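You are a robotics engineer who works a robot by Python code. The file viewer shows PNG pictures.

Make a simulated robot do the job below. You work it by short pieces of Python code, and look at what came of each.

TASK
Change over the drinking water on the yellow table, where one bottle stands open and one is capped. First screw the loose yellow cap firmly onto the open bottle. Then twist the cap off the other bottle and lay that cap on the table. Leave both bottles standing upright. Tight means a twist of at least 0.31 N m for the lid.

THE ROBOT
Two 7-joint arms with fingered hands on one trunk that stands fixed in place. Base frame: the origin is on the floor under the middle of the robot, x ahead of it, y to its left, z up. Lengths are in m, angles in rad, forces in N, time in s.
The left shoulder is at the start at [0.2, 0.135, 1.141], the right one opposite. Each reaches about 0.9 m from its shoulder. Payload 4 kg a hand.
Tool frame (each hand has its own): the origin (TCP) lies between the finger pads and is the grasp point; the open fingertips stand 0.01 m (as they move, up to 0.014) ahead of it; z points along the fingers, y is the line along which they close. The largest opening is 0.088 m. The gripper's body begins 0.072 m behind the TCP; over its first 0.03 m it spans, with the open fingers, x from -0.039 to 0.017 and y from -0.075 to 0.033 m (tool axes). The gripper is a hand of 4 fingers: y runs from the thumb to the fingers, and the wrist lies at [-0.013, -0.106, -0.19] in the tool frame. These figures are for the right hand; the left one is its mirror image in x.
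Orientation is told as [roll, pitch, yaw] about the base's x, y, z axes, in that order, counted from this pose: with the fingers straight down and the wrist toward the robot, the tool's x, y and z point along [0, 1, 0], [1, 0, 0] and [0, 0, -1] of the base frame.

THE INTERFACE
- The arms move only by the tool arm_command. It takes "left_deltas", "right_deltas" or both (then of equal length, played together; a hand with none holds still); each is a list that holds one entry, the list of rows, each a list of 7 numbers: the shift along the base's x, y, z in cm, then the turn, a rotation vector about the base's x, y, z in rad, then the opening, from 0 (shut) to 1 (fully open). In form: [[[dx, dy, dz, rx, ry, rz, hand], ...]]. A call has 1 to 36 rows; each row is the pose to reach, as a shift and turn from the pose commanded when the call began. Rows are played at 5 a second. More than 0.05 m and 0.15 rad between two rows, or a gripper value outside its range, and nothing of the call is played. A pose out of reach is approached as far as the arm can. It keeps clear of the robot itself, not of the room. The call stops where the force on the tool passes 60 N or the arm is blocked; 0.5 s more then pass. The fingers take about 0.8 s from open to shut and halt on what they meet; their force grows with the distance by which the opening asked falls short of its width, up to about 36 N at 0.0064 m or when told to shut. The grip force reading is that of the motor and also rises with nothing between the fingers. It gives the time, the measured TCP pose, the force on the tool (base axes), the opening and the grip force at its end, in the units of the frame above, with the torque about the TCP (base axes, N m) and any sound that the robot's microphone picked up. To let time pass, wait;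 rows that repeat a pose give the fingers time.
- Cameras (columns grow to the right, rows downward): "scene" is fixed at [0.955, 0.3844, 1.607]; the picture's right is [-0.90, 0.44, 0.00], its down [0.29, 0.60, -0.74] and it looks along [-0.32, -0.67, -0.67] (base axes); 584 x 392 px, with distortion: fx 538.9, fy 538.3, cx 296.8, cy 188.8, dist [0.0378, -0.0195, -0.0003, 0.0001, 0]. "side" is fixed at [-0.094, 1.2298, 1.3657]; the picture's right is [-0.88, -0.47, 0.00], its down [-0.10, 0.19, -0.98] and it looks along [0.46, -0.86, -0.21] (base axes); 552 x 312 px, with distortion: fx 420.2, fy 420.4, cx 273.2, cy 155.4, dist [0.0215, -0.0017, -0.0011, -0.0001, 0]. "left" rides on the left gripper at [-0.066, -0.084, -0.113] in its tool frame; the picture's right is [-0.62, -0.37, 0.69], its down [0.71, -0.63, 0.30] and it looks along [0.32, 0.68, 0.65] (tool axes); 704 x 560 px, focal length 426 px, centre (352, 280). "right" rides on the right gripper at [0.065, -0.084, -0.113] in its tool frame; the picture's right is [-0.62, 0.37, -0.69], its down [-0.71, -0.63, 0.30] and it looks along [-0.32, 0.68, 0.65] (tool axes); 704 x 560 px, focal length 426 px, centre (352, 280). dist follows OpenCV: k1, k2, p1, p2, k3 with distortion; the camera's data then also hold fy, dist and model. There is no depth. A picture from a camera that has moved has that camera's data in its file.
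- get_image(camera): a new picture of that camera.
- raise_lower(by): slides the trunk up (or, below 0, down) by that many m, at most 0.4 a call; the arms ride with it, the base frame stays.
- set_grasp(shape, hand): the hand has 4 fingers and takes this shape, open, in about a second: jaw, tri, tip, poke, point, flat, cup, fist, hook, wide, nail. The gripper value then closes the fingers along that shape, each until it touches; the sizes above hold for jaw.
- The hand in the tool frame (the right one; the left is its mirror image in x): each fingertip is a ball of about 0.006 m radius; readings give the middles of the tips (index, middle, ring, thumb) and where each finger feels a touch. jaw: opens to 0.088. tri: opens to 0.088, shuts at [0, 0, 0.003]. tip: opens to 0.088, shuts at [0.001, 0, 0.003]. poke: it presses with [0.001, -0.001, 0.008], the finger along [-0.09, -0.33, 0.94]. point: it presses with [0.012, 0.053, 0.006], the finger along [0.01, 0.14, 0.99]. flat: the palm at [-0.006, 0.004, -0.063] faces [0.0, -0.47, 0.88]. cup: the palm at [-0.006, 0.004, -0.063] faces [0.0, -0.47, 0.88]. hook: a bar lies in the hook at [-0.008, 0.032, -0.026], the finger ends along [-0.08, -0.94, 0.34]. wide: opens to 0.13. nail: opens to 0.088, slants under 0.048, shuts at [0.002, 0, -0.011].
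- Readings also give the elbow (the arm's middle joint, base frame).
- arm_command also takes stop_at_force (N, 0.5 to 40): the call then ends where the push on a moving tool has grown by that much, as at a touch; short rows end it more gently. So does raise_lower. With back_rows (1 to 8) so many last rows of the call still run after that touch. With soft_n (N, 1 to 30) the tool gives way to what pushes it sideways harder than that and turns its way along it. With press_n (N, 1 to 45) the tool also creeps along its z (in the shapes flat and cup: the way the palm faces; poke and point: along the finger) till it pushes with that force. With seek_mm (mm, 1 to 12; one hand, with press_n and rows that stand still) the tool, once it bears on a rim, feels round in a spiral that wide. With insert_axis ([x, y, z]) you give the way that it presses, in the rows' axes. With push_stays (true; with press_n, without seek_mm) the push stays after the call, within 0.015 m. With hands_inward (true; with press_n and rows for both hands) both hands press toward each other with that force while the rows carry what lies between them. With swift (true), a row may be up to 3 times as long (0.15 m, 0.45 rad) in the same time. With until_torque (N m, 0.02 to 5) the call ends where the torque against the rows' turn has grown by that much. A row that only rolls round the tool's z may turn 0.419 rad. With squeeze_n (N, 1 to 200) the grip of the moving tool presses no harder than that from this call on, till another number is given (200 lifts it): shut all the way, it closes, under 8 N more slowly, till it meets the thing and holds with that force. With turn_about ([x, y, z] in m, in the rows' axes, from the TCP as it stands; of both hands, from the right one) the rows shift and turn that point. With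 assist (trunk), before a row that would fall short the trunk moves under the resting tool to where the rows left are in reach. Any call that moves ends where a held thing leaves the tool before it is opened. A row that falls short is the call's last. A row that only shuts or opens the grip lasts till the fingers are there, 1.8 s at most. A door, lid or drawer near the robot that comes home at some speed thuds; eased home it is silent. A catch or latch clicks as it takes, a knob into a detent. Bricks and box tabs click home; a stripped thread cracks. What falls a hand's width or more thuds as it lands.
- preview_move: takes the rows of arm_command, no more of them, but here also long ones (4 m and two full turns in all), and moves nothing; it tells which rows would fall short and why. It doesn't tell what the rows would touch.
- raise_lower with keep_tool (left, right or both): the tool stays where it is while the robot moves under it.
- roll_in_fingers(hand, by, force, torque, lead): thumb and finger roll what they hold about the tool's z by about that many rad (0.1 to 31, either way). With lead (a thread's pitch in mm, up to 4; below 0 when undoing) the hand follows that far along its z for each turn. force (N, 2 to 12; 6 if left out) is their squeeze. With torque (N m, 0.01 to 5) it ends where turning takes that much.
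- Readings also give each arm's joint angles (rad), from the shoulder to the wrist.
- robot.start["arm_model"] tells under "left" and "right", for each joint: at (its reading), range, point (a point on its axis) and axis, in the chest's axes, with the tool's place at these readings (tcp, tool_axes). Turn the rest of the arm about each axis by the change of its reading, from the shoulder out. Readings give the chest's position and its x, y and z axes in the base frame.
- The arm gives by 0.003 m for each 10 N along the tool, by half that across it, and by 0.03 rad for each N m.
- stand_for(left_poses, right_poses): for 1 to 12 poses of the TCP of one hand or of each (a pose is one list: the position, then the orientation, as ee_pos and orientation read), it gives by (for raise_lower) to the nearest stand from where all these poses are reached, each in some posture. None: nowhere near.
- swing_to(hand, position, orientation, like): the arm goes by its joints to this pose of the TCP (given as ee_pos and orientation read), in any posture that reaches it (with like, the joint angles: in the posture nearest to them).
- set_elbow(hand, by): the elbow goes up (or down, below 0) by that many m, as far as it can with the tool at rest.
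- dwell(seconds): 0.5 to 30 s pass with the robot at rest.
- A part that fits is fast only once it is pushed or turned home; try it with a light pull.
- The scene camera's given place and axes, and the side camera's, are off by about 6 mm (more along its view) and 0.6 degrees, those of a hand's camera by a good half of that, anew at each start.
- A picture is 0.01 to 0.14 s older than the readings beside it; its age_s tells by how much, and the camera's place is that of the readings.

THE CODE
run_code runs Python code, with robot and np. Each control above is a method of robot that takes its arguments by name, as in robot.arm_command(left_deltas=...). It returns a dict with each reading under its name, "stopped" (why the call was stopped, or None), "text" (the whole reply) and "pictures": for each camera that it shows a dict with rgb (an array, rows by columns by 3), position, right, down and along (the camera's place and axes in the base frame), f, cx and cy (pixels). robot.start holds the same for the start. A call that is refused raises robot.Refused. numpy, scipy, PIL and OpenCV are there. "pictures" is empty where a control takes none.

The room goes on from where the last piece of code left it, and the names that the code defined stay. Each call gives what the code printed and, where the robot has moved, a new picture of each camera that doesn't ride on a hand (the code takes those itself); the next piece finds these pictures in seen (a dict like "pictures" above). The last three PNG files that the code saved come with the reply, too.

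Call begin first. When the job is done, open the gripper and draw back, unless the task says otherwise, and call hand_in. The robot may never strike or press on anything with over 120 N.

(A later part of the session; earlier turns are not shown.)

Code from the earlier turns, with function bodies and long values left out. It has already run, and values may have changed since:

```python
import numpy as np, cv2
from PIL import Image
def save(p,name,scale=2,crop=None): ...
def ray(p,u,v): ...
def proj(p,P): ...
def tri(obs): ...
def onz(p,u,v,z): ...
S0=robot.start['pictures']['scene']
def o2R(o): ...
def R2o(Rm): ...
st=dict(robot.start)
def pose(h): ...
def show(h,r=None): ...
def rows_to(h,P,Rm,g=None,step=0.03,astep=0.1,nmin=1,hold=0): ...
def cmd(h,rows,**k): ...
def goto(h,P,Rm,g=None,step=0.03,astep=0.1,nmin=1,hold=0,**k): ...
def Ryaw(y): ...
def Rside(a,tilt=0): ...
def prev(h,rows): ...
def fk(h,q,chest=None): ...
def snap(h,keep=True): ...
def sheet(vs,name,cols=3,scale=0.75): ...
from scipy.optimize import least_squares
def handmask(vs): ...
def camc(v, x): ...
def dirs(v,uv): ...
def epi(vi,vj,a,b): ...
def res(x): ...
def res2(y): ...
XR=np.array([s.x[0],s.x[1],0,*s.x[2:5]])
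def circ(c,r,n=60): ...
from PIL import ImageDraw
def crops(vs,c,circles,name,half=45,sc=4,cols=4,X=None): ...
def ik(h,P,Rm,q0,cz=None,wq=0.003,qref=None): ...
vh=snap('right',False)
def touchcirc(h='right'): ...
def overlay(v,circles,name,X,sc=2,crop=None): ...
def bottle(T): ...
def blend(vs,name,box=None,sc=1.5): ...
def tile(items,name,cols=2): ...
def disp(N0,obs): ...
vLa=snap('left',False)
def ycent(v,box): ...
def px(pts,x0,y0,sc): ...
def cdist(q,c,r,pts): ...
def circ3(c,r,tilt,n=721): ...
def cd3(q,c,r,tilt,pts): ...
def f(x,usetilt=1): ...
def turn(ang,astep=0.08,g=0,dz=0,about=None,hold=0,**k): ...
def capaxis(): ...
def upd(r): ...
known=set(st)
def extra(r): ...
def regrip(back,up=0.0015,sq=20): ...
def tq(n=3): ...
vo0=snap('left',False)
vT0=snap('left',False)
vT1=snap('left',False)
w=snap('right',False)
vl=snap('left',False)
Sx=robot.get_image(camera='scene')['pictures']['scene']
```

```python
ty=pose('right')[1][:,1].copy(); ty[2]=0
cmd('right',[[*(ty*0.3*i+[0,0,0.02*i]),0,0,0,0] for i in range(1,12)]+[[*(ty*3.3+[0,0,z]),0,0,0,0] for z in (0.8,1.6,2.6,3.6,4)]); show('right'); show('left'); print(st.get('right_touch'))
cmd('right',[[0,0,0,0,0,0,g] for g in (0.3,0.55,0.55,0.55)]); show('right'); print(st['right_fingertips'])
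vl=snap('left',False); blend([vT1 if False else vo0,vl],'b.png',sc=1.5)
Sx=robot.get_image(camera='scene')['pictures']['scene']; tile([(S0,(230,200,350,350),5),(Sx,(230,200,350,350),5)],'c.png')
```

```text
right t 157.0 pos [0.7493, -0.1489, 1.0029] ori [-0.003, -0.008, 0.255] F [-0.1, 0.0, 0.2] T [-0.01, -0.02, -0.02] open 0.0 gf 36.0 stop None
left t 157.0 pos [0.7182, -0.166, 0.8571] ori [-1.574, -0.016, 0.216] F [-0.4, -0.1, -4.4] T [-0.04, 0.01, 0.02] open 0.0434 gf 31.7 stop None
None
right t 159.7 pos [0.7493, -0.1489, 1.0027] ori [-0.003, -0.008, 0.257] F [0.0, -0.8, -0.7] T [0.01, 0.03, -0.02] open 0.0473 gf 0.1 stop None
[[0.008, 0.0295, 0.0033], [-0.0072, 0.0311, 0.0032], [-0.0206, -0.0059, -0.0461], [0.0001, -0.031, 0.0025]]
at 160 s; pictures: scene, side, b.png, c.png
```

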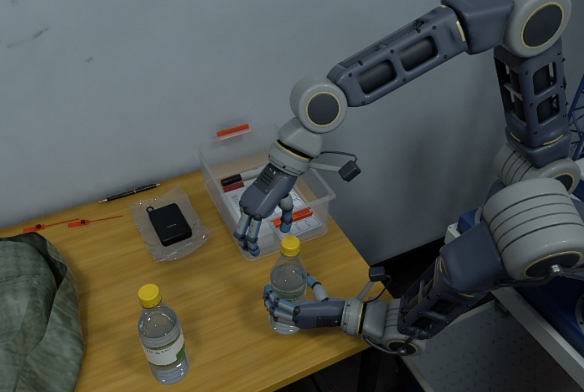

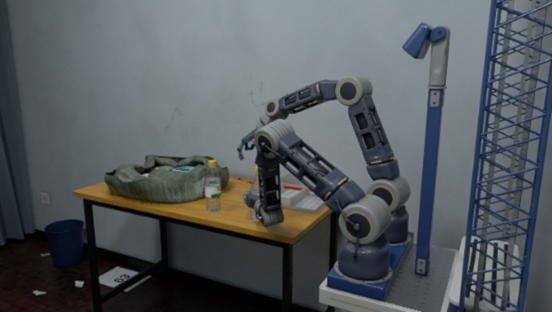

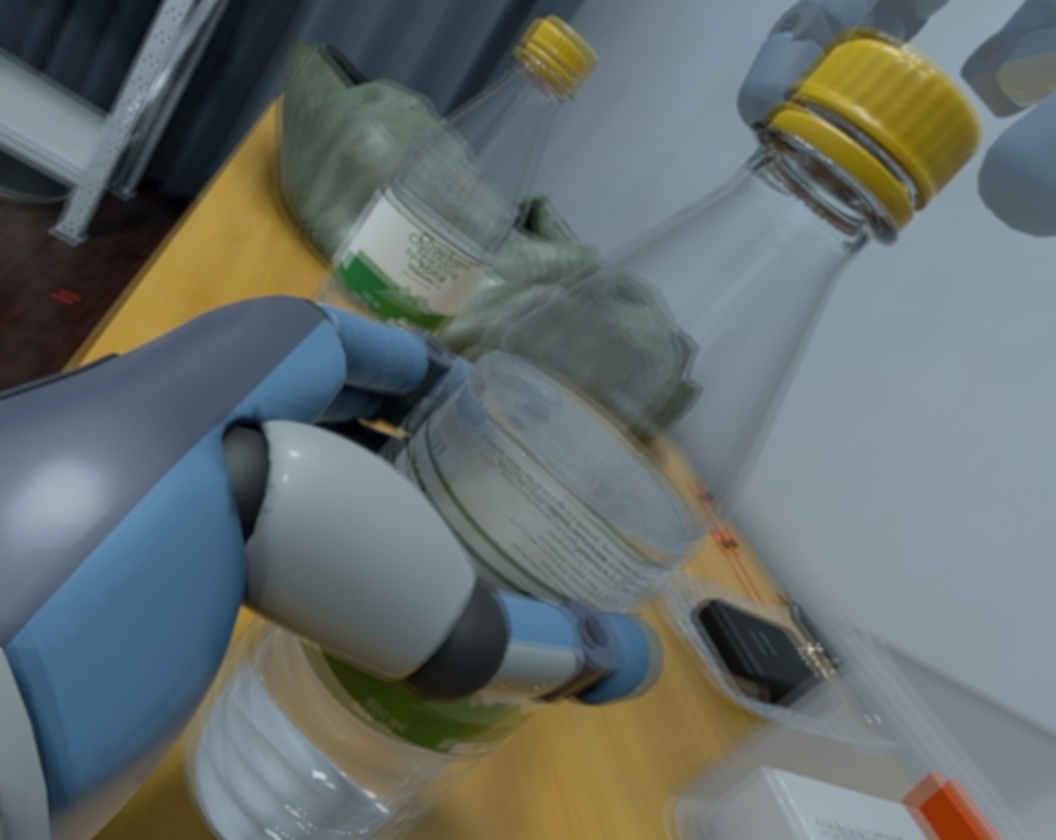

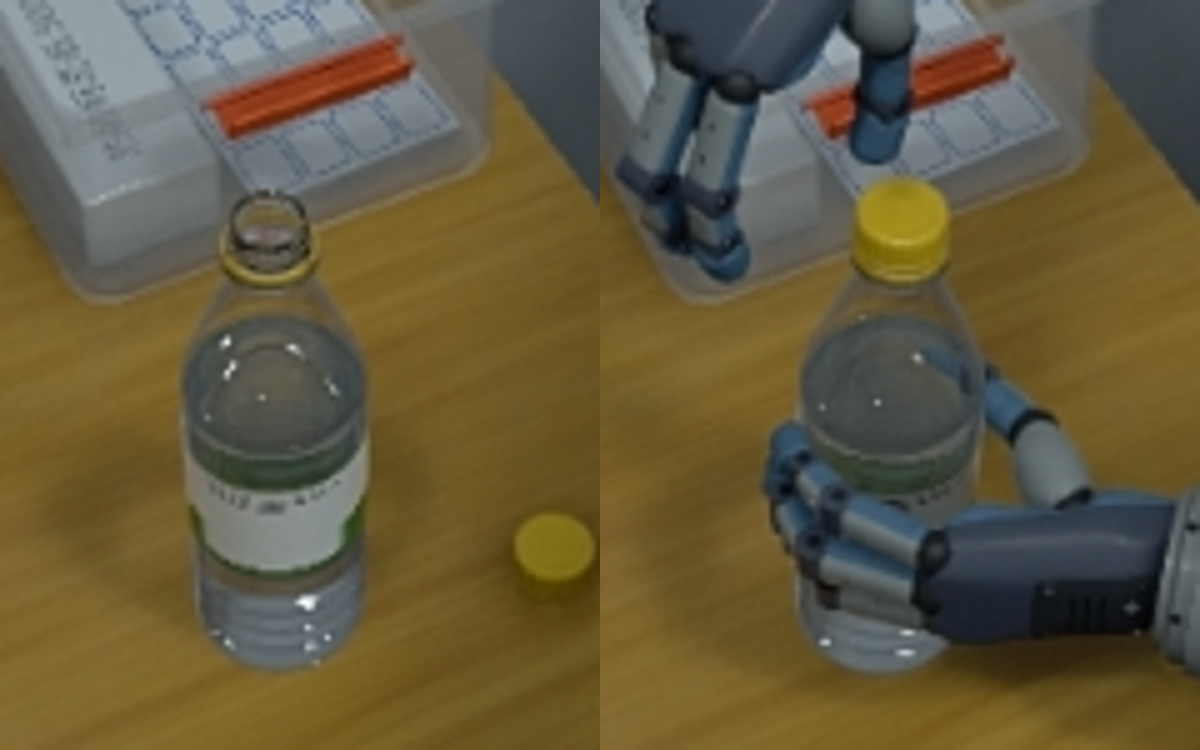

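```python
Lp0=np.array([0.7205,-0.1632,0.8545]); LR0=o2R([-1.569,-0.006,0.222])
goto('left',Lp0+[0,0,0.001],LR0,nmin=4,hold=1)
r=cmd('left',[[0,0,-0.05*i,0,0,0,0] for i in range(1,9)],stop_at_force=3); show('left')
upd(robot.dwell(seconds=0.6)); print(st['left_mean force'])
for sq in (20,10,5):
    cmd('left',[[0,0,0,0,0,0,0]]*3,squeeze_n=sq); show('left')
cmd('left',[[0,0,0,0,0,0,g] for g in (0.64,0.67,0.69,0.71,0.73,0.76,0.8,0.85,0.85,0.85)]); show('left'); print(st.get('left_touch'))
vl=snap('left',False); blend([vLa,vl],'b.png',sc=1.5)
Sx=robot.get_image(camera='scene')['pictures']['scene']; tile([(S0,(230,200,350,350),5),(Sx,(230,200,350,350),5)],'c.png')
```

```text
left t 160.8 pos [0.7206, -0.1645, 0.8556] ori [-1.571, -0.01, 0.223] F [0.4, -0.8, -1.8] T [-0.07, -0.01, -0.02] open 0.0443 gf 32.2 stop None
left t 162.4 pos [0.7194, -0.1645, 0.8549] ori [-1.571, -0.008, 0.223] F [0.7, -1.1, 1.3] T [-0.01, 0.0, 0.01] open 0.0441 gf 32.5 stop stopped in row 6 (left hand): the force on the tool changed by as much as was asked; the commanded pose now lies on the row's line, as far along as the tool got
[0.85, -1.39, 1.36]
left t 164.1 pos [0.7192, -0.1645, 0.8551] ori [-1.57, -0.006, 0.223] F [-1.0, -1.7, 0.9] T [-0.05, 0.12, 0.01] open 0.0502 gf 20.2 stop None
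left t 165.0 pos [0.7195, -0.1644, 0.8551] ori [-1.57, -0.006, 0.223] F [0.7, -1.5, 2.6] T [-0.05, 0.04, 0.03] open 0.053 gf 10.7 stop None
left t 166.1 pos [0.7194, -0.1643, 0.8549] ori [-1.57, -0.006, 0.223] F [0.8, 0.1, 0.3] T [0.0, -0.02, 0.03] open 0.0556 gf 5.4 stop None
left t 168.4 pos [0.7193, -0.1641, 0.8548] ori [-1.568, -0.008, 0.223] F [-0.2, -0.2, 1.3] T [-0.02, 0.01, 0.01] open 0.0753 gf 0.0 stop None
None
at 168 s; pictures: scene, side, b.png, c.png
```

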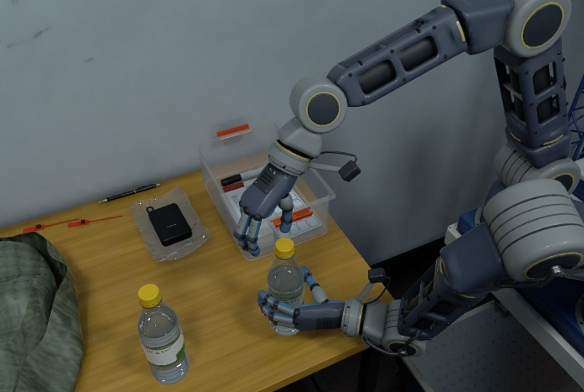

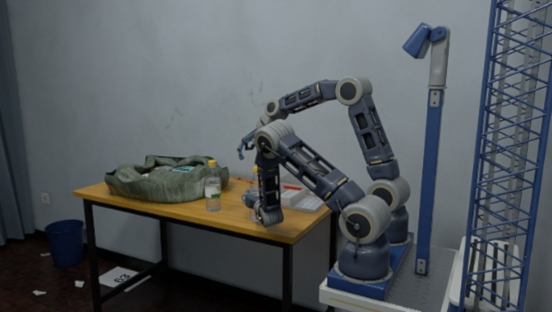

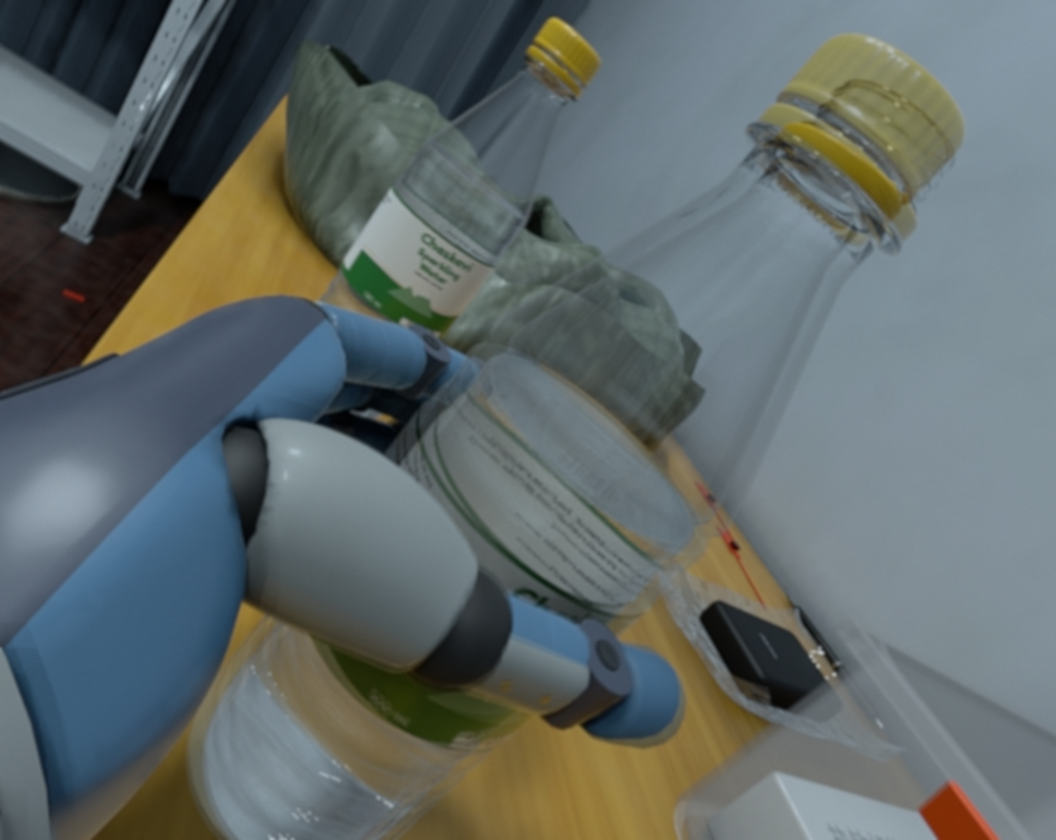

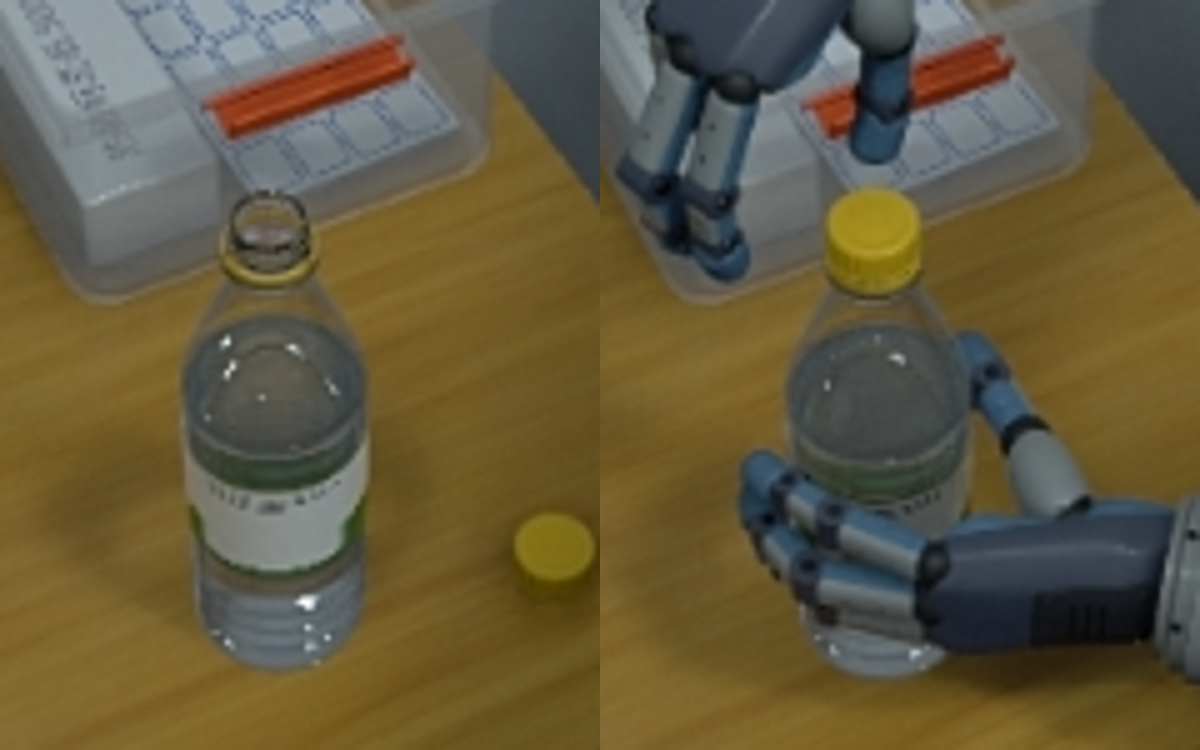

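```python
tile([(vo0,(490,10,670,180),4.2),(vl,(480,5,660,175),4.2)],'a.png')
goto('right',[0.715,-0.16,1.02],Ryaw(0.3),g=0.55,step=0.015,hold=2); wa=snap('right',False)
goto('right',[0.72,-0.165,1.01],Ryaw(1.3),g=0.55,step=0.015,hold=2); wb=snap('right',False)
ctop=np.array([0.721,-0.155,0.9685])
crops([wa,wb],ctop,[(ctop,0.0145)],'b.png',half=70,sc=5,cols=2)
```

```text
right t 169.5 pos [0.7146, -0.1606, 1.0195] ori [0.001, 0.0, 0.299] F [0.0, 0.1, -0.1] T [0.0, -0.02, -0.01] open 0.0473 gf 0.1 stop None
right t 172.2 pos [0.7203, -0.1648, 1.0106] ori [-0.001, -0.003, 1.298] F [-0.6, -0.6, -0.4] T [-0.02, 0.05, 0.0] open 0.0473 gf 0.0 stop None
at 172 s; pictures: scene, side, a.png, b.png
```

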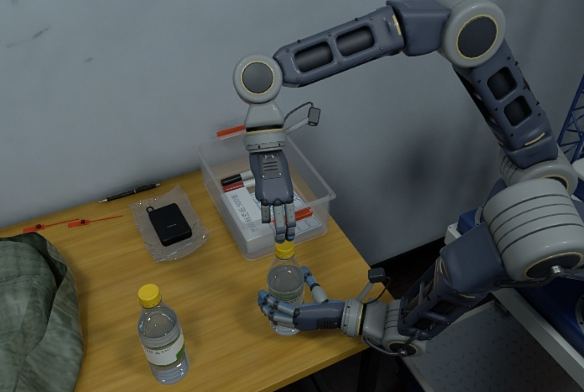

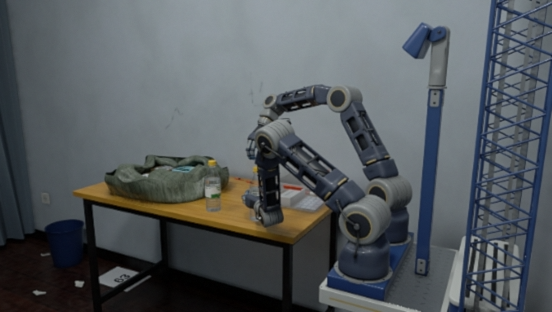

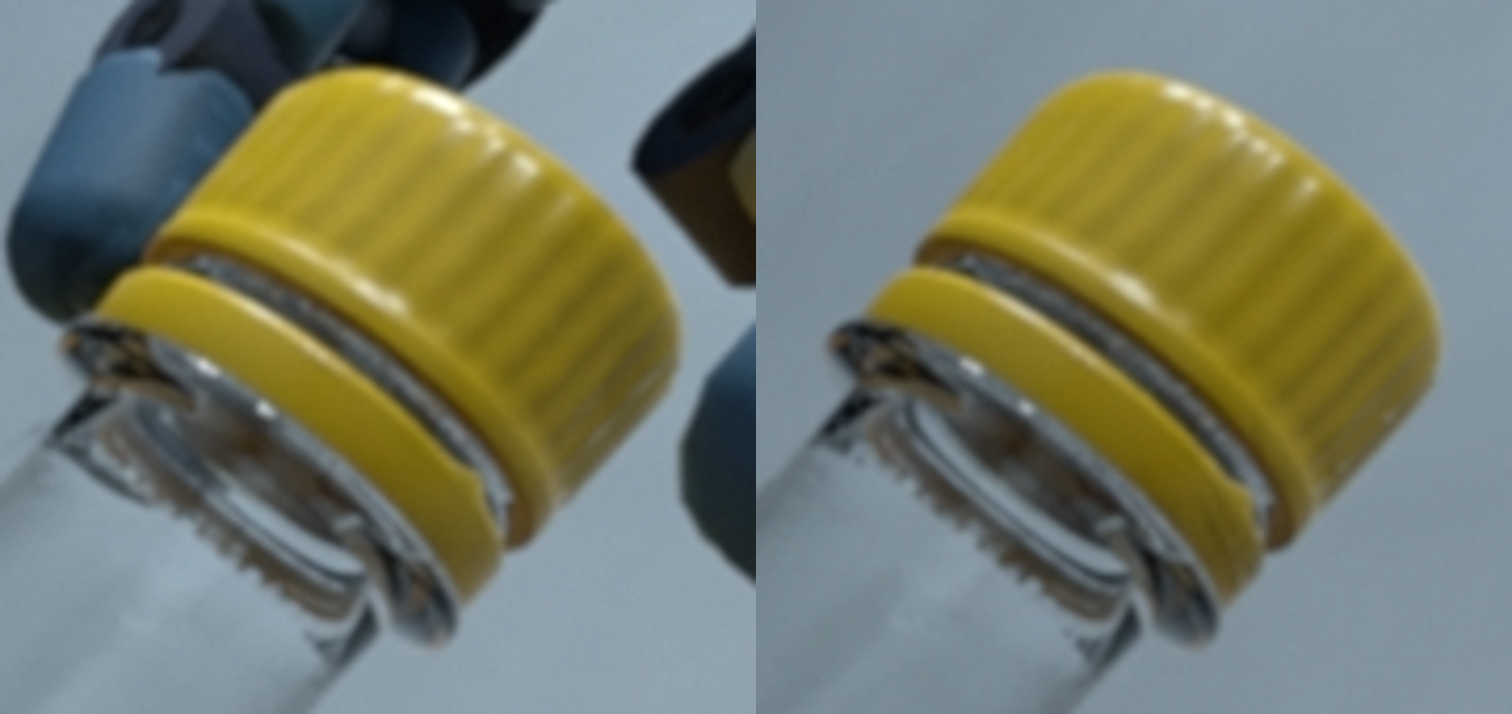

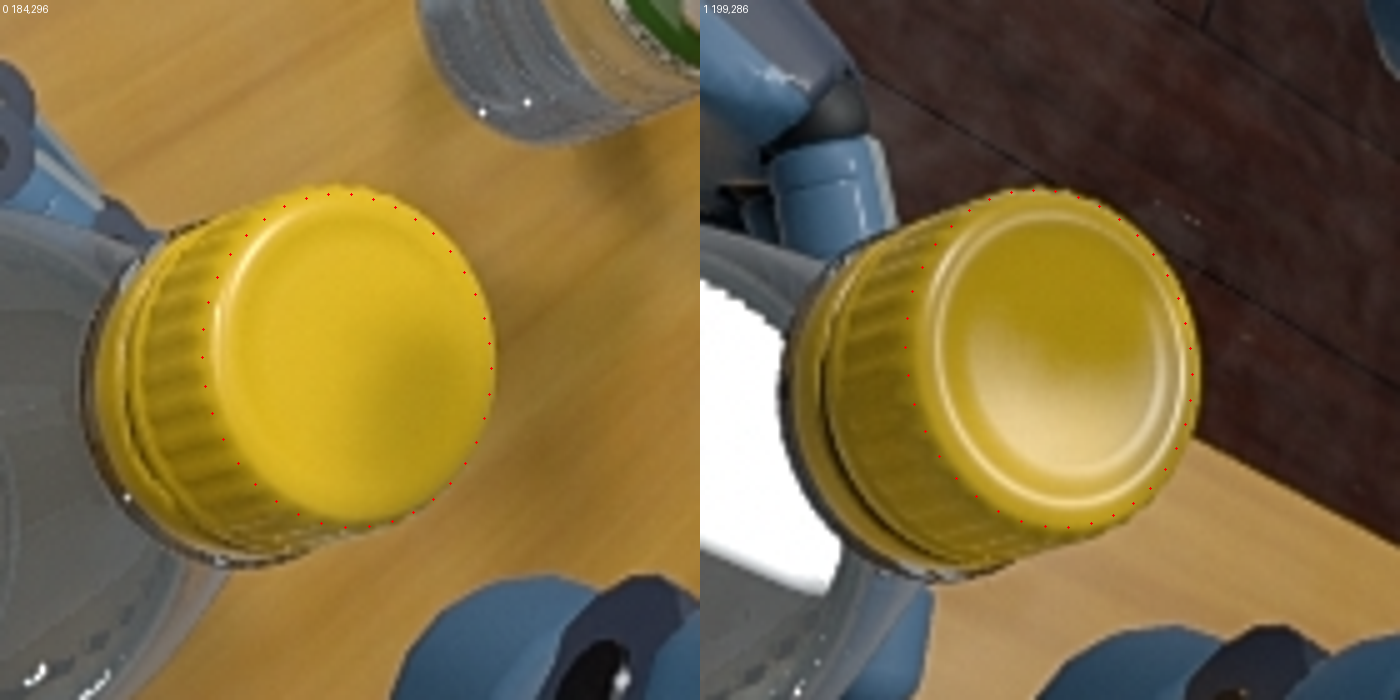

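```python
cmd('left',[[0.1*k,0.36*k,0,0,0,0,0.85] for k in (0.5,1,1)]); show('left')
va=snap('left',False)
cmd('left',[[0,0,0,0,0,0,g] for g in (0.8,0.76,0.72,0.69,0.66,0.6,0.5,0.5)],squeeze_n=6); show('left'); print(st['left_fingertips'])
vb=snap('left',False)
bx2=(470,0,680,190); print(ycent(va,bx2),ycent(vb,bx2))
for sq in (15,28):
    cmd('left',[[0,0,0,0,0,0,0.0]]*3,squeeze_n=sq); show('left'); vb=snap('left',False); print(ycent(vb,bx2))
wb2=snap('right',False); crops([wb,wb2],ctop,[(ctop,0.0145)],'b.png',half=70,sc=5,cols=2)
```

```text
left t 172.9 pos [0.7206, -0.1594, 0.8547] ori [-1.568, -0.008, 0.223] F [0.5, -0.1, 0.1] T [0.01, -0.04, -0.01] open 0.0753 gf 0.1 stop None
left t 175.5 pos [0.7207, -0.1599, 0.8547] ori [-1.568, -0.008, 0.223] F [0.7, -0.4, 0.8] T [0.01, 0.02, 0.01] open 0.0587 gf 6.1 stop None
[[-0.0051, 0.0339, 0.0023], [0.0096, 0.0335, 0.003], [0.024, 0.0354, 0.0008], [0.0, -0.0353, 0.0022]]
(array([591.6325,  84.562 ]), np.int64(6463)) (array([590.7758,  82.4076]), np.int64(6558))
left t 176.4 pos [0.7207, -0.1599, 0.8549] ori [-1.568, -0.011, 0.224] F [-0.1, -1.1, 1.7] T [0.01, -0.04, 0.05] open 0.0529 gf 15.1 stop None
(array([586.344 ,  77.7257]), np.int64(6605))
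left t 177.3 pos [0.7218, -0.1606, 0.8548] ori [-1.569, -0.008, 0.221] F [-0.1, -1.1, 1.3] T [-0.01, -0.05, -0.05] open 0.0478 gf 27.9 stop None
(array([585.6626,  74.8394]), np.int64(6695))
at 177 s; pictures: scene, side, b.png
```

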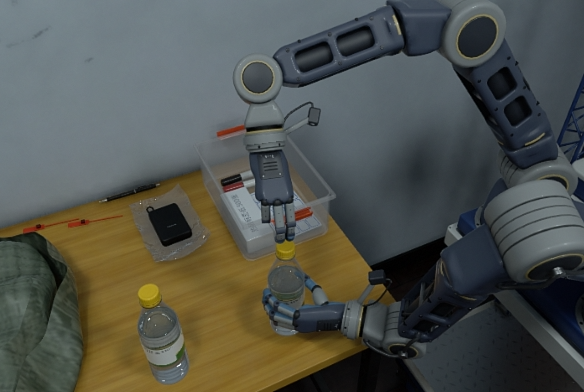

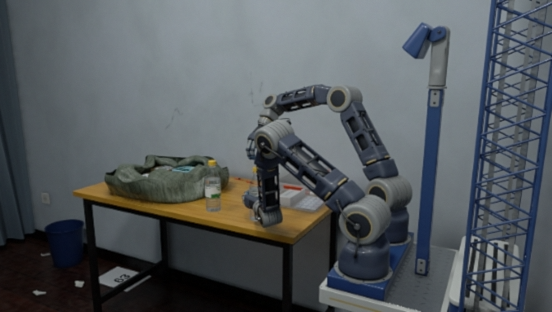

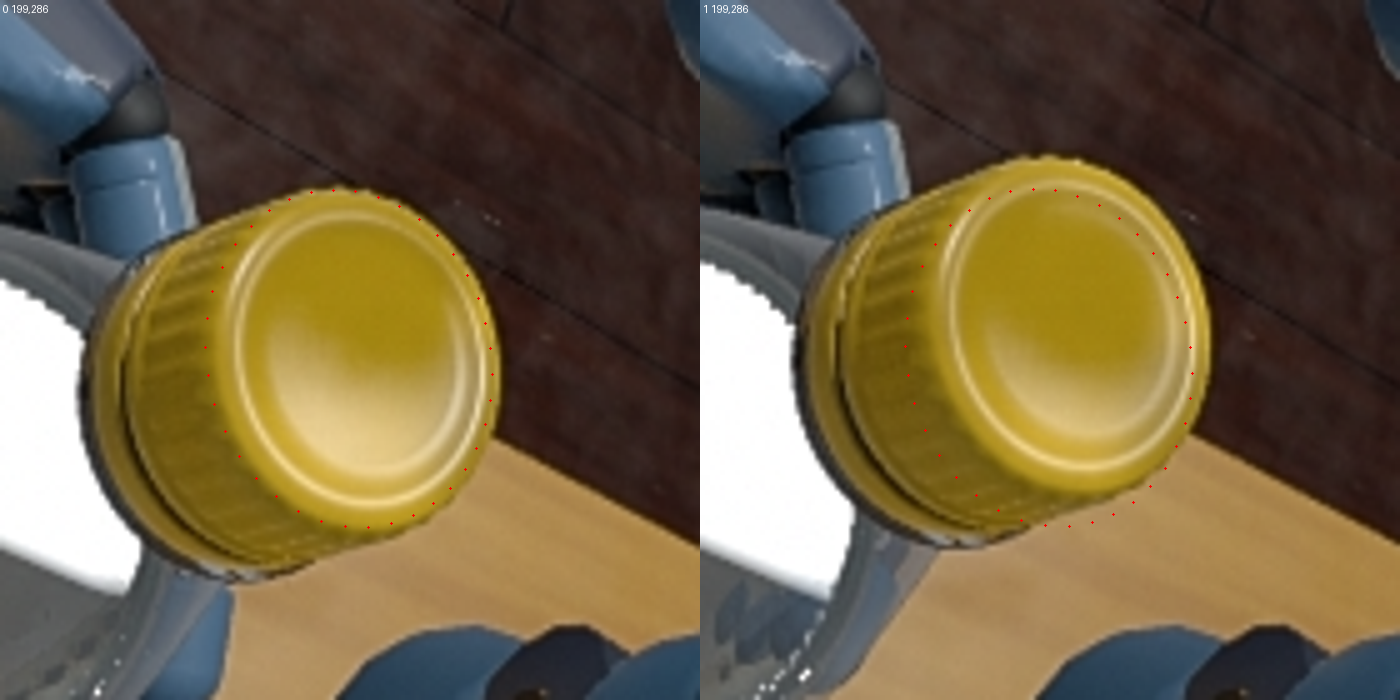

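```python
q=camc(wb2,XR); ct=onz(q,(1072-700)/5+199-0.5,323/5+286-0.5,0.969); print(ct, wb2['R'].T@(ct-wb2['tcp']))
camT=np.array([-0.0020,0.0028,0])
Rr=Ryaw(0.9)
goto('right',np.array([*ct[:2],0.99])-Rr@camT,Rr,g=0.55,step=0.01,hold=1)
goto('right',np.array([*ct[:2],0.961])-Rr@camT,Rr,g=0.55,step=0.005,hold=2,stop_at_force=3)
w=snap('right',False)
cmd('right',[[0,0,0,0,0,0,g] for g in (0.45,0.39,0.34,0.3,0,0,0)],squeeze_n=7); 
def gripinfo(n=3):
    T=[];F=[];Q=[];P=[]
    for i in range(n):
        upd(robot.dwell(seconds=0.5)); F.append(st['right_mean force']); Q.append([st['right_torque'][2],st['left_torque'][2]])
        t=st.get('right_touch'); 
        if t and all(t[k] is not None for k in (0,1,3)): T.append([t[0],t[1],t[3]])
    tips=np.array(st['right_fingertips'])[[0,1,3]]
    def cc(T):
        s=np.linalg.lstsq(np.c_[2*T[:,:2],np.ones(3)],(T[:,:2]**2).sum(1),rcond=None)[0];return s[:2]
    print('tips',tips.tolist(),'ctr',cc(tips),'touch',np.mean(T,0).round(4).tolist() if T else st.get('right_touch'),'ctr',cc(np.mean(T,0)) if T else None,'F',np.mean(F,0),'Tz',np.mean(Q,0),'z',st['right_ee_pos'][2],'open',st['right_opening'])
gripinfo()
w2=snap('right',False); vl=snap('left',False)
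tile([(vh,(250,280,400,430),4),(w,(250,280,400,430),4),(w2,(250,280,400,430),4),(vl,(480,0,704,200),3)],'a.png')
```

```text
[ 0.7212 -0.152   0.969 ] [0.0026 0.0126 0.0416]
right t 178.4 pos [0.7171, -0.1542, 0.9901] ori [0.0, 0.0, 0.909] F [-0.3, -0.7, -0.2] T [-0.01, 0.0, 0.02] open 0.0473 gf 0.1 stop None
right t 180.2 pos [0.7187, -0.1523, 0.9593] ori [0.002, 0.0, 0.898] F [-1.1, 0.7, -0.3] T [0.02, -0.02, 0.0] open 0.0473 gf 0.1 stop None
tips [[0.0071, 0.0189, 0.0025], [-0.007, 0.0202, 0.0033], [0.0002, -0.0189, 0.0023]] ctr [-0.0017  0.001 ] touch [[0.006, 0.0148, 0.0026], [-0.0059, 0.0161, 0.0027], [-0.0008, -0.0144, 0.0019]] ctr [-0.0015  0.0012] F [-0.92   -0.3467  0.0633] Tz [-0.0233 -0.0067] z 0.9592 open 0.029
at 184 s; pictures: scene, side, a.png
```

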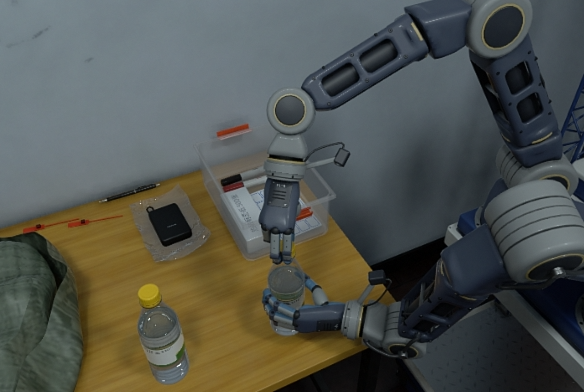

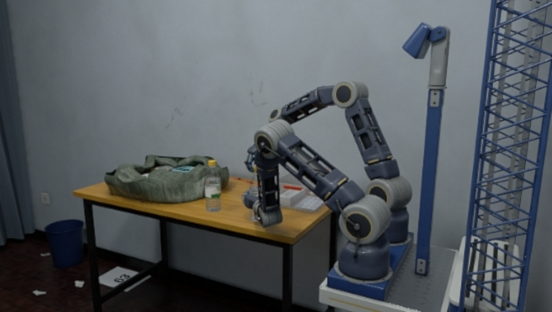

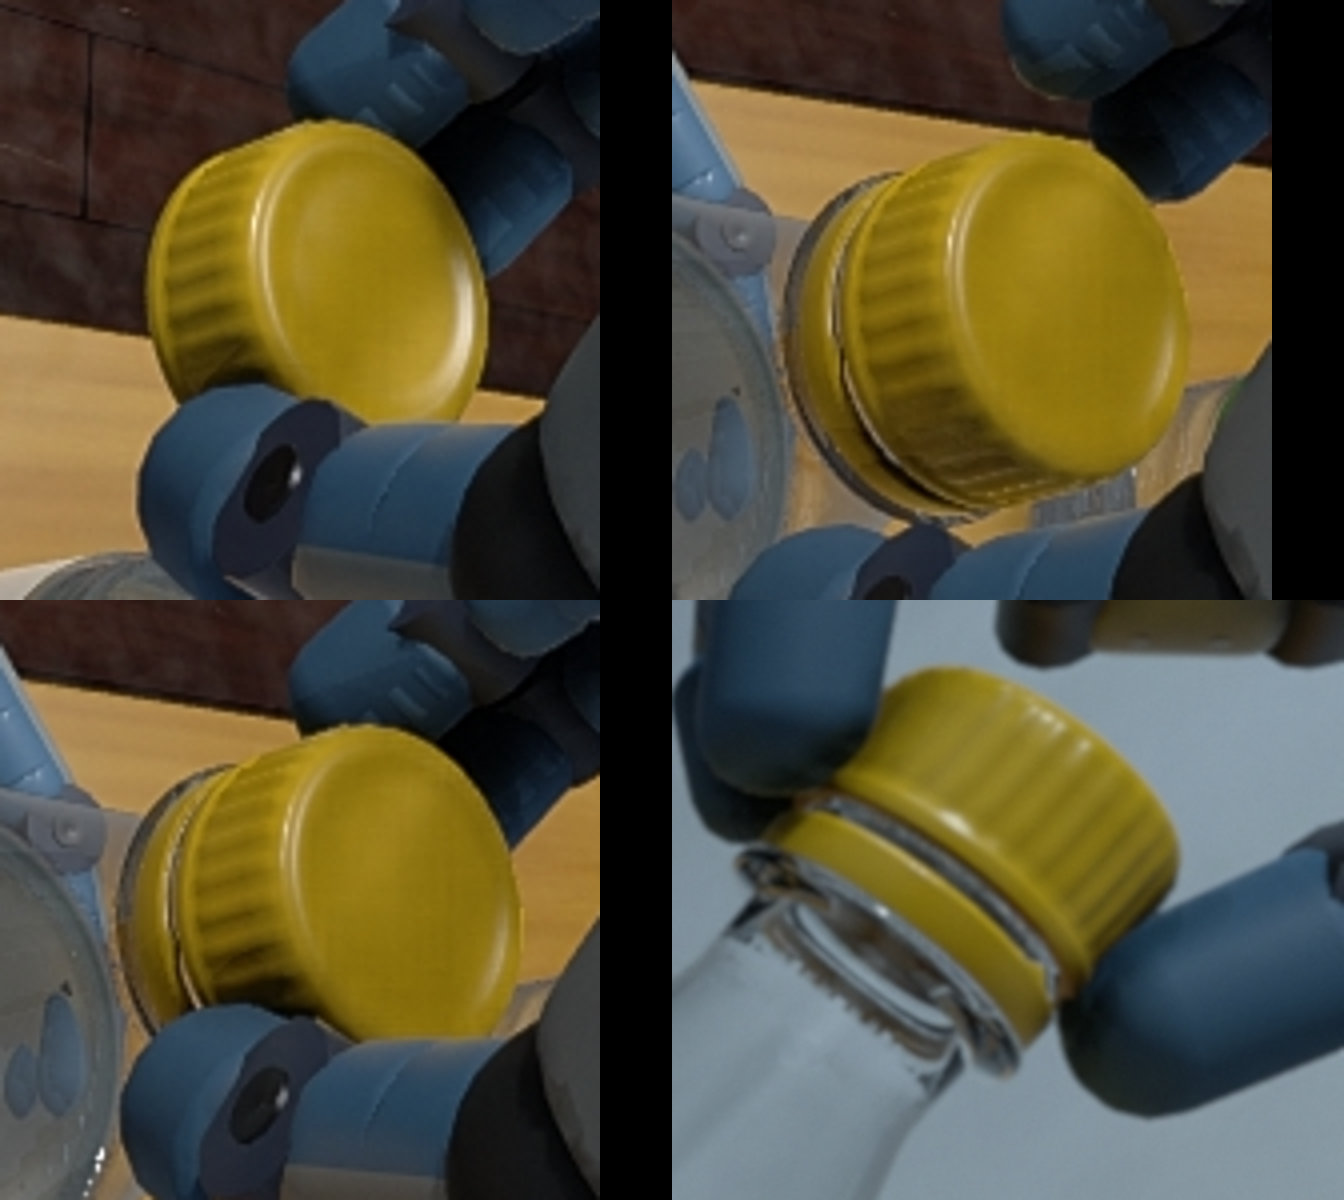

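```python
cmd('right',[[0,0,0,0,0,0,g] for g in (0.35,0.45,0.45)])
d_=pose('right')[1]@np.array([-0.0018,-0.0008,-0.001])*100
cmd('right',[[*d_,0,0,0,0.45]]*2)
cmd('right',[[0,0,0,0,0,0,g] for g in (0.39,0.34,0.3,0,0,0)],squeeze_n=10); gripinfo(2)
cmd('right',[[0,0,0,0,0,0,0]]*4,squeeze_n=22); gripinfo(1)
cmd('right',[[0,0,0,0,0,0,0]]*4,squeeze_n=32); gripinfo(2)
vT0=snap('left',False)
def safe():
    t=st.get('right_touch'); F=np.array(st['right_contact_force'])
    return (not st['stopped']) and t and t[3] is not None and st['right_opening']>0.012 and np.linalg.norm(F[:2])<5 and t[3][2]>-0.002
capT=np.array([0.0,0.002,0.003])
for i in range(10):
    r=turn(-0.04,astep=0.02,hold=1)
    if not safe(): print('ABORT',extra(r)); break
    t=tq(2); print('  tq',t,st['right_touch'])
    if t[0]>0.42 or not safe(): break
vT1=snap('left',False)
tile([(p,(480,0,704,200),3.5) for p in (vT0,vT1)],'b.png',2)
```

```text
tips [[0.0082, 0.0196, 0.003], [-0.0066, 0.02, 0.0035], [0.0007, -0.0183, 0.0015]] ctr [0.0003 0.0015] touch [[0.0066, 0.0156, 0.003], [-0.0064, 0.0161, 0.003], [0.0011, -0.0142, 0.0018]] ctr [-0.0004  0.0015] F [ 0.13  -0.425 -0.015] Tz [-0.015 -0.005] z 0.9615 open 0.028
tips [[0.0079, 0.0192, 0.0023], [-0.0074, 0.0181, 0.0033], [0.0007, -0.0183, 0.0015]] ctr [0.0015 0.001 ] touch [[0.0071, 0.0157, 0.003], [-0.0065, 0.0158, 0.003], [0.001, -0.0146, 0.0018]] ctr [0.0002 0.0013] F [-0.11 -0.65  0.56] Tz [0.   0.01] z 0.9616 open 0.0235
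tips [[0.0069, 0.0188, 0.0034], [-0.0074, 0.0181, 0.0033], [-0.0011, -0.0177, 0.0017]] ctr [0.0006 0.0011] touch [[0.0074, 0.0161, 0.0038], [-0.0058, 0.0152, 0.0029], [-0.0001, -0.0136, 0.0023]] ctr [0.0017 0.0018] F [ 0.05  -0.575  0.905] Tz [ 0.025 -0.005] z 0.9618 open 0.0217
right t 193.8 pos [0.7195, -0.1529, 0.9618] ori [0.003, -0.001, 0.859] F [0.1, -0.7, 0.3] T [0.01, -0.02, 0.05] open 0.0213 gf 22.0 stop None
   left F [0.2, 0.5, 1.7] T [0.02, -0.03, -0.04] []
  tq [ 0.04 -0.03] [[0.0069, 0.0161, 0.0029], [-0.0065, 0.0139, 0.0031], None, [-0.0003, -0.0143, 0.0021]]
right t 195.9 pos [0.7205, -0.1543, 0.9605] ori [-0.001, 0.001, 0.816] F [0.9, -0.5, 0.8] T [-0.04, -0.01, 0.0] open 0.0181 gf 23.5 stop None
   left F [-1.3, 1.0, 0.9] T [0.01, -0.06, 0.03] []
  tq [ 0.04  -0.035] [[0.012, 0.0146, 0.003], [-0.004, 0.0142, 0.0036], None, [0.0017, -0.0139, 0.0023]]
right t 197.6 pos [0.7204, -0.1542, 0.961] ori [-0.003, 0.002, 0.778] F [0.3, -0.4, 0.0] T [-0.02, 0.02, 0.08] open 0.0184 gf 32.4 stop None
   left F [-1.2, 0.2, 1.4] T [0.0, -0.08, -0.1] []
  tq [ 0.165 -0.16 ] [[0.0095, 0.0152, 0.0032], [-0.0057, 0.0143, 0.0026], None, [0.0006, -0.0139, 0.0017]]
right t 199.3 pos [0.7207, -0.1542, 0.9611] ori [0.0, 0.005, 0.743] F [-0.3, -1.6, 0.2] T [0.01, 0.01, 0.2] open 0.0181 gf 31.8 stop None
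   left F [1.1, 0.8, 0.7] T [-0.05, -0.03, -0.17] []
  tq [ 0.25  -0.225] [[0.0097, 0.0148, 0.0035], [-0.0078, 0.0131, 0.0028], None, [0.0021, -0.014, 0.0026]]
right t 201.0 pos [0.72, -0.1542, 0.961] ori [-0.005, 0.003, 0.701] F [0.2, -1.3, 0.5] T [-0.06, 0.0, 0.26] open 0.0182 gf 31.5 stop None
   left F [1.0, 0.3, 1.5] T [-0.01, -0.07, -0.27] []
  tq [ 0.27 -0.27] [[0.0097, 0.0146, 0.0033], [-0.0069, 0.0142, 0.0031], None, [0.0011, -0.0136, 0.0023]]
right t 202.9 pos [0.7194, -0.1533, 0.9625] ori [-0.004, 0.0, 0.66] F [-0.4, -0.7, 1.1] T [0.01, 0.03, 0.27] open 0.0182 gf 32.0 stop None
   left F [0.3, -0.2, 1.6] T [-0.01, -0.04, -0.26] []
  tq [ 0.28 -0.29] [[0.0095, 0.0153, 0.0035], [-0.0066, 0.0138, 0.0025], None, [0.0, -0.0135, 0.0019]]
right t 204.5 pos [0.7196, -0.1534, 0.9624] ori [-0.001, 0.002, 0.623] F [-0.8, -2.1, 0.2] T [-0.05, 0.01, 0.32] open 0.0183 gf 32.0 stop None
   left F [2.0, -0.1, 1.0] T [-0.02, -0.04, -0.31] []
  tq [ 0.36  -0.375] [[0.0071, 0.0149, 0.0036], [-0.006, 0.0152, 0.0031], None, [-0.0001, -0.014, 0.0024]]
right t 206.6 pos [0.7196, -0.1533, 0.9626] ori [-0.006, 0.003, 0.58] F [-1.4, -0.7, 0.7] T [0.0, 0.01, 0.37] open 0.0179 gf 32.4 stop None
   left F [0.9, 0.2, 0.4] T [0.0, -0.01, -0.4] []
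  tq [ 0.395 -0.425] [[0.0047, 0.0168, 0.0037], [-0.007, 0.0143, 0.0018], None, [0.0003, -0.0138, 0.0019]]
right t 208.3 pos [0.7199, -0.1531, 0.9628] ori [-0.001, 0.001, 0.548] F [1.5, -0.9, 0.4] T [0.02, 0.0, 0.38] open 0.0183 gf 31.8 stop None
   left F [-0.1, 1.4, 0.2] T [0.0, -0.06, -0.38] []
  tq [ 0.315 -0.315] [[0.0059, 0.0175, 0.0042], [-0.0065, 0.0142, 0.0024], None, [0.0002, -0.0129, 0.0023]]
right t 210.1 pos [0.7196, -0.153, 0.9629] ori [-0.001, -0.001, 0.501] F [1.1, -1.9, 0.2] T [0.03, 0.01, 0.23] open 0.017 gf 32.3 stop None
   left F [-2.4, 2.7, 2.5] T [0.02, -0.07, -0.26] []
  tq [ 0.265 -0.235] [[0.0081, 0.0162, 0.0034], [-0.0075, 0.0115, 0.0033], None, [0.0007, -0.0128, 0.0018]]
at 211 s; pictures: scene, side, b.png
```

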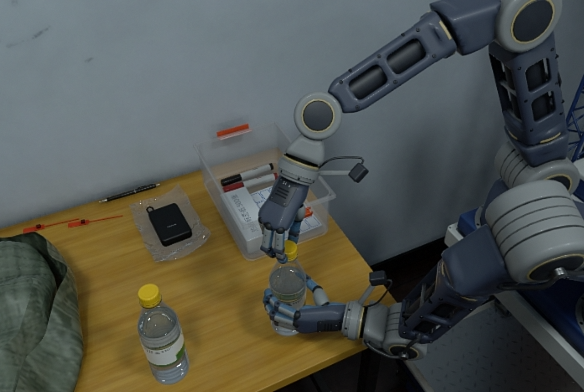

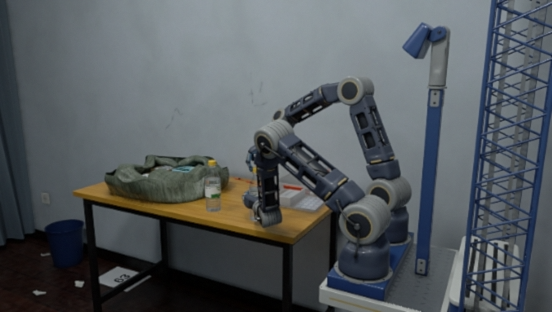

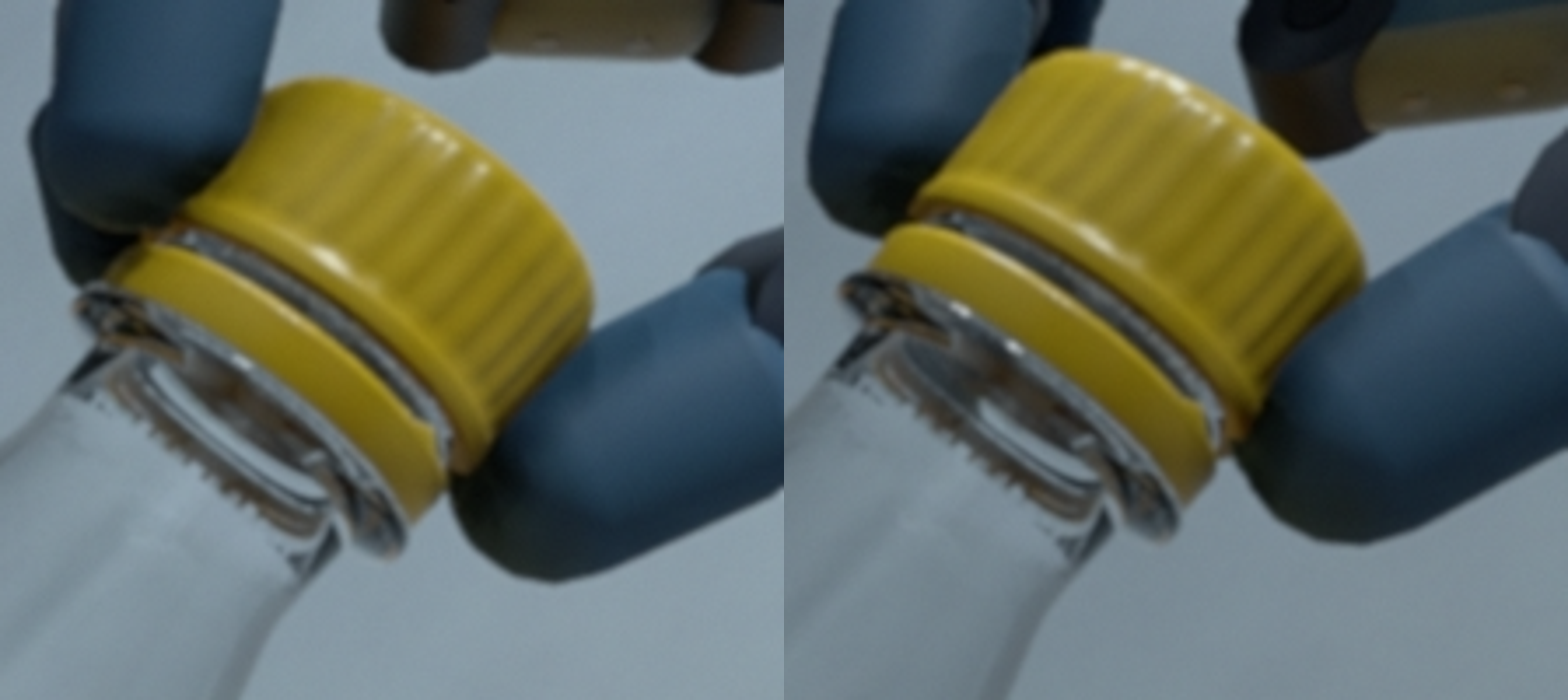

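```python
print([k for k in st if k not in known])
def ymask(v):
    hsv=cv2.cvtColor(np.asarray(v['rgb']).astype(np.uint8),cv2.COLOR_RGB2HSV)
    return ((hsv[...,0]>15)&(hsv[...,0]<40)&(hsv[...,1]>130)&(hsv[...,2]>40))
def align(ref,v,poly):
    a=cv2.GaussianBlur(ymask(ref).astype(np.float32),(0,0),2); b=cv2.GaussianBlur(ymask(v).astype(np.float32),(0,0),2)
    m=np.zeros(a.shape,np.uint8); cv2.fillPoly(m,[np.array(poly)],255)
    best=None
    ys,xs=np.nonzero(m)
    from scipy.ndimage import map_coordinates
    c=np.array([xs.mean(),ys.mean()])
    def f(x):
        X=c[0]+x[0]+(1+x[2])*(xs-c[0])-x[3]*(ys-c[1]);Y=c[1]+x[1]+x[3]*(xs-c[0])+(1+x[2])*(ys-c[1])
        return map_coordinates(b,[Y,X],order=1)-a[ys,xs]
    c0=ycent(v,bx2)[0]-ycent(ref,bx2)[0]
    s=least_squares(f,[*c0,0,0],x_scale=[1,1,.02,.02],loss='soft_l1',f_scale=0.1,diff_step=None); x=s.x
    M=np.array([[1+x[2],-x[3],0],[x[3],1+x[2],0]]);M[:,2]=c+x[:2]-M[:,:2]@c
    return cv2.warpAffine(np.asarray(v['rgb']).astype(np.uint8),M,(704,560),flags=cv2.INTER_CUBIC|cv2.WARP_INVERSE_MAP),x
ref=va
poly=[(500,90),(560,20),(600,20),(660,80),(610,150),(590,170),(500,110)]
def ribs(im):
    from scipy.ndimage import map_coordinates,gaussian_filter1d
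    g=im[...,:2].astype(float).mean(2); out=[]
    cy=ycent(ref,bx2)[0]
    t=np.linspace(0,1,160)
    prof=0
    for k in np.linspace(-4,4,9):
        p0=cy+np.array([-22,-27])+k*np.array([0.62,-0.78]);p1=cy+np.array([36,22])+k*np.array([0.62,-0.78])
        pts=p0+np.outer(t,p1-p0)+np.outer(4*t*(1-t),np.array([0.62,-0.78])*7)
        prof=prof+map_coordinates(g,[pts[:,1],pts[:,0]],order=1)/9
    return prof-gaussian_filter1d(prof,9)
seq=[('after1st',vo0),('free',va),('T0',vT0),('T1',vT1)]
al=[align(ref,v_,poly) for n_,v_ in seq]
o=Image.new('RGB',(1600,1000),'white');d=ImageDraw.Draw(o)
for i,(im,x) in enumerate(al):
    print(seq[i][0],x); o.paste(Image.fromarray(im).crop((510,10,670,170)).resize((400,400),Image.BICUBIC),(400*i,0))
    p=ribs(im); d.line([(10*j,480+140*i-8*p[j]) for j in range(160)],fill='black',width=2); d.text((5,420+140*i),seq[i][0],fill='red')
for j in range(0,1600,100): d.line([(j,400),(j,1000)],fill=(200,200,255))
o.save('a.png')
```

```text
['stopped in row 14 (right hand)', 'stopped in row 2 (right hand)', 'stopped in row 6 (left hand)']
after1st [-3.8199 -5.7229  0.0144 -0.0115]
free [0. 0. 0. 0.]
T0 [-5.4452 -9.1501  0.0292 -0.0008]
T1 [-11.9302 -15.9713   0.0501  -0.0335]
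at 211 s; pictures: a.png
```

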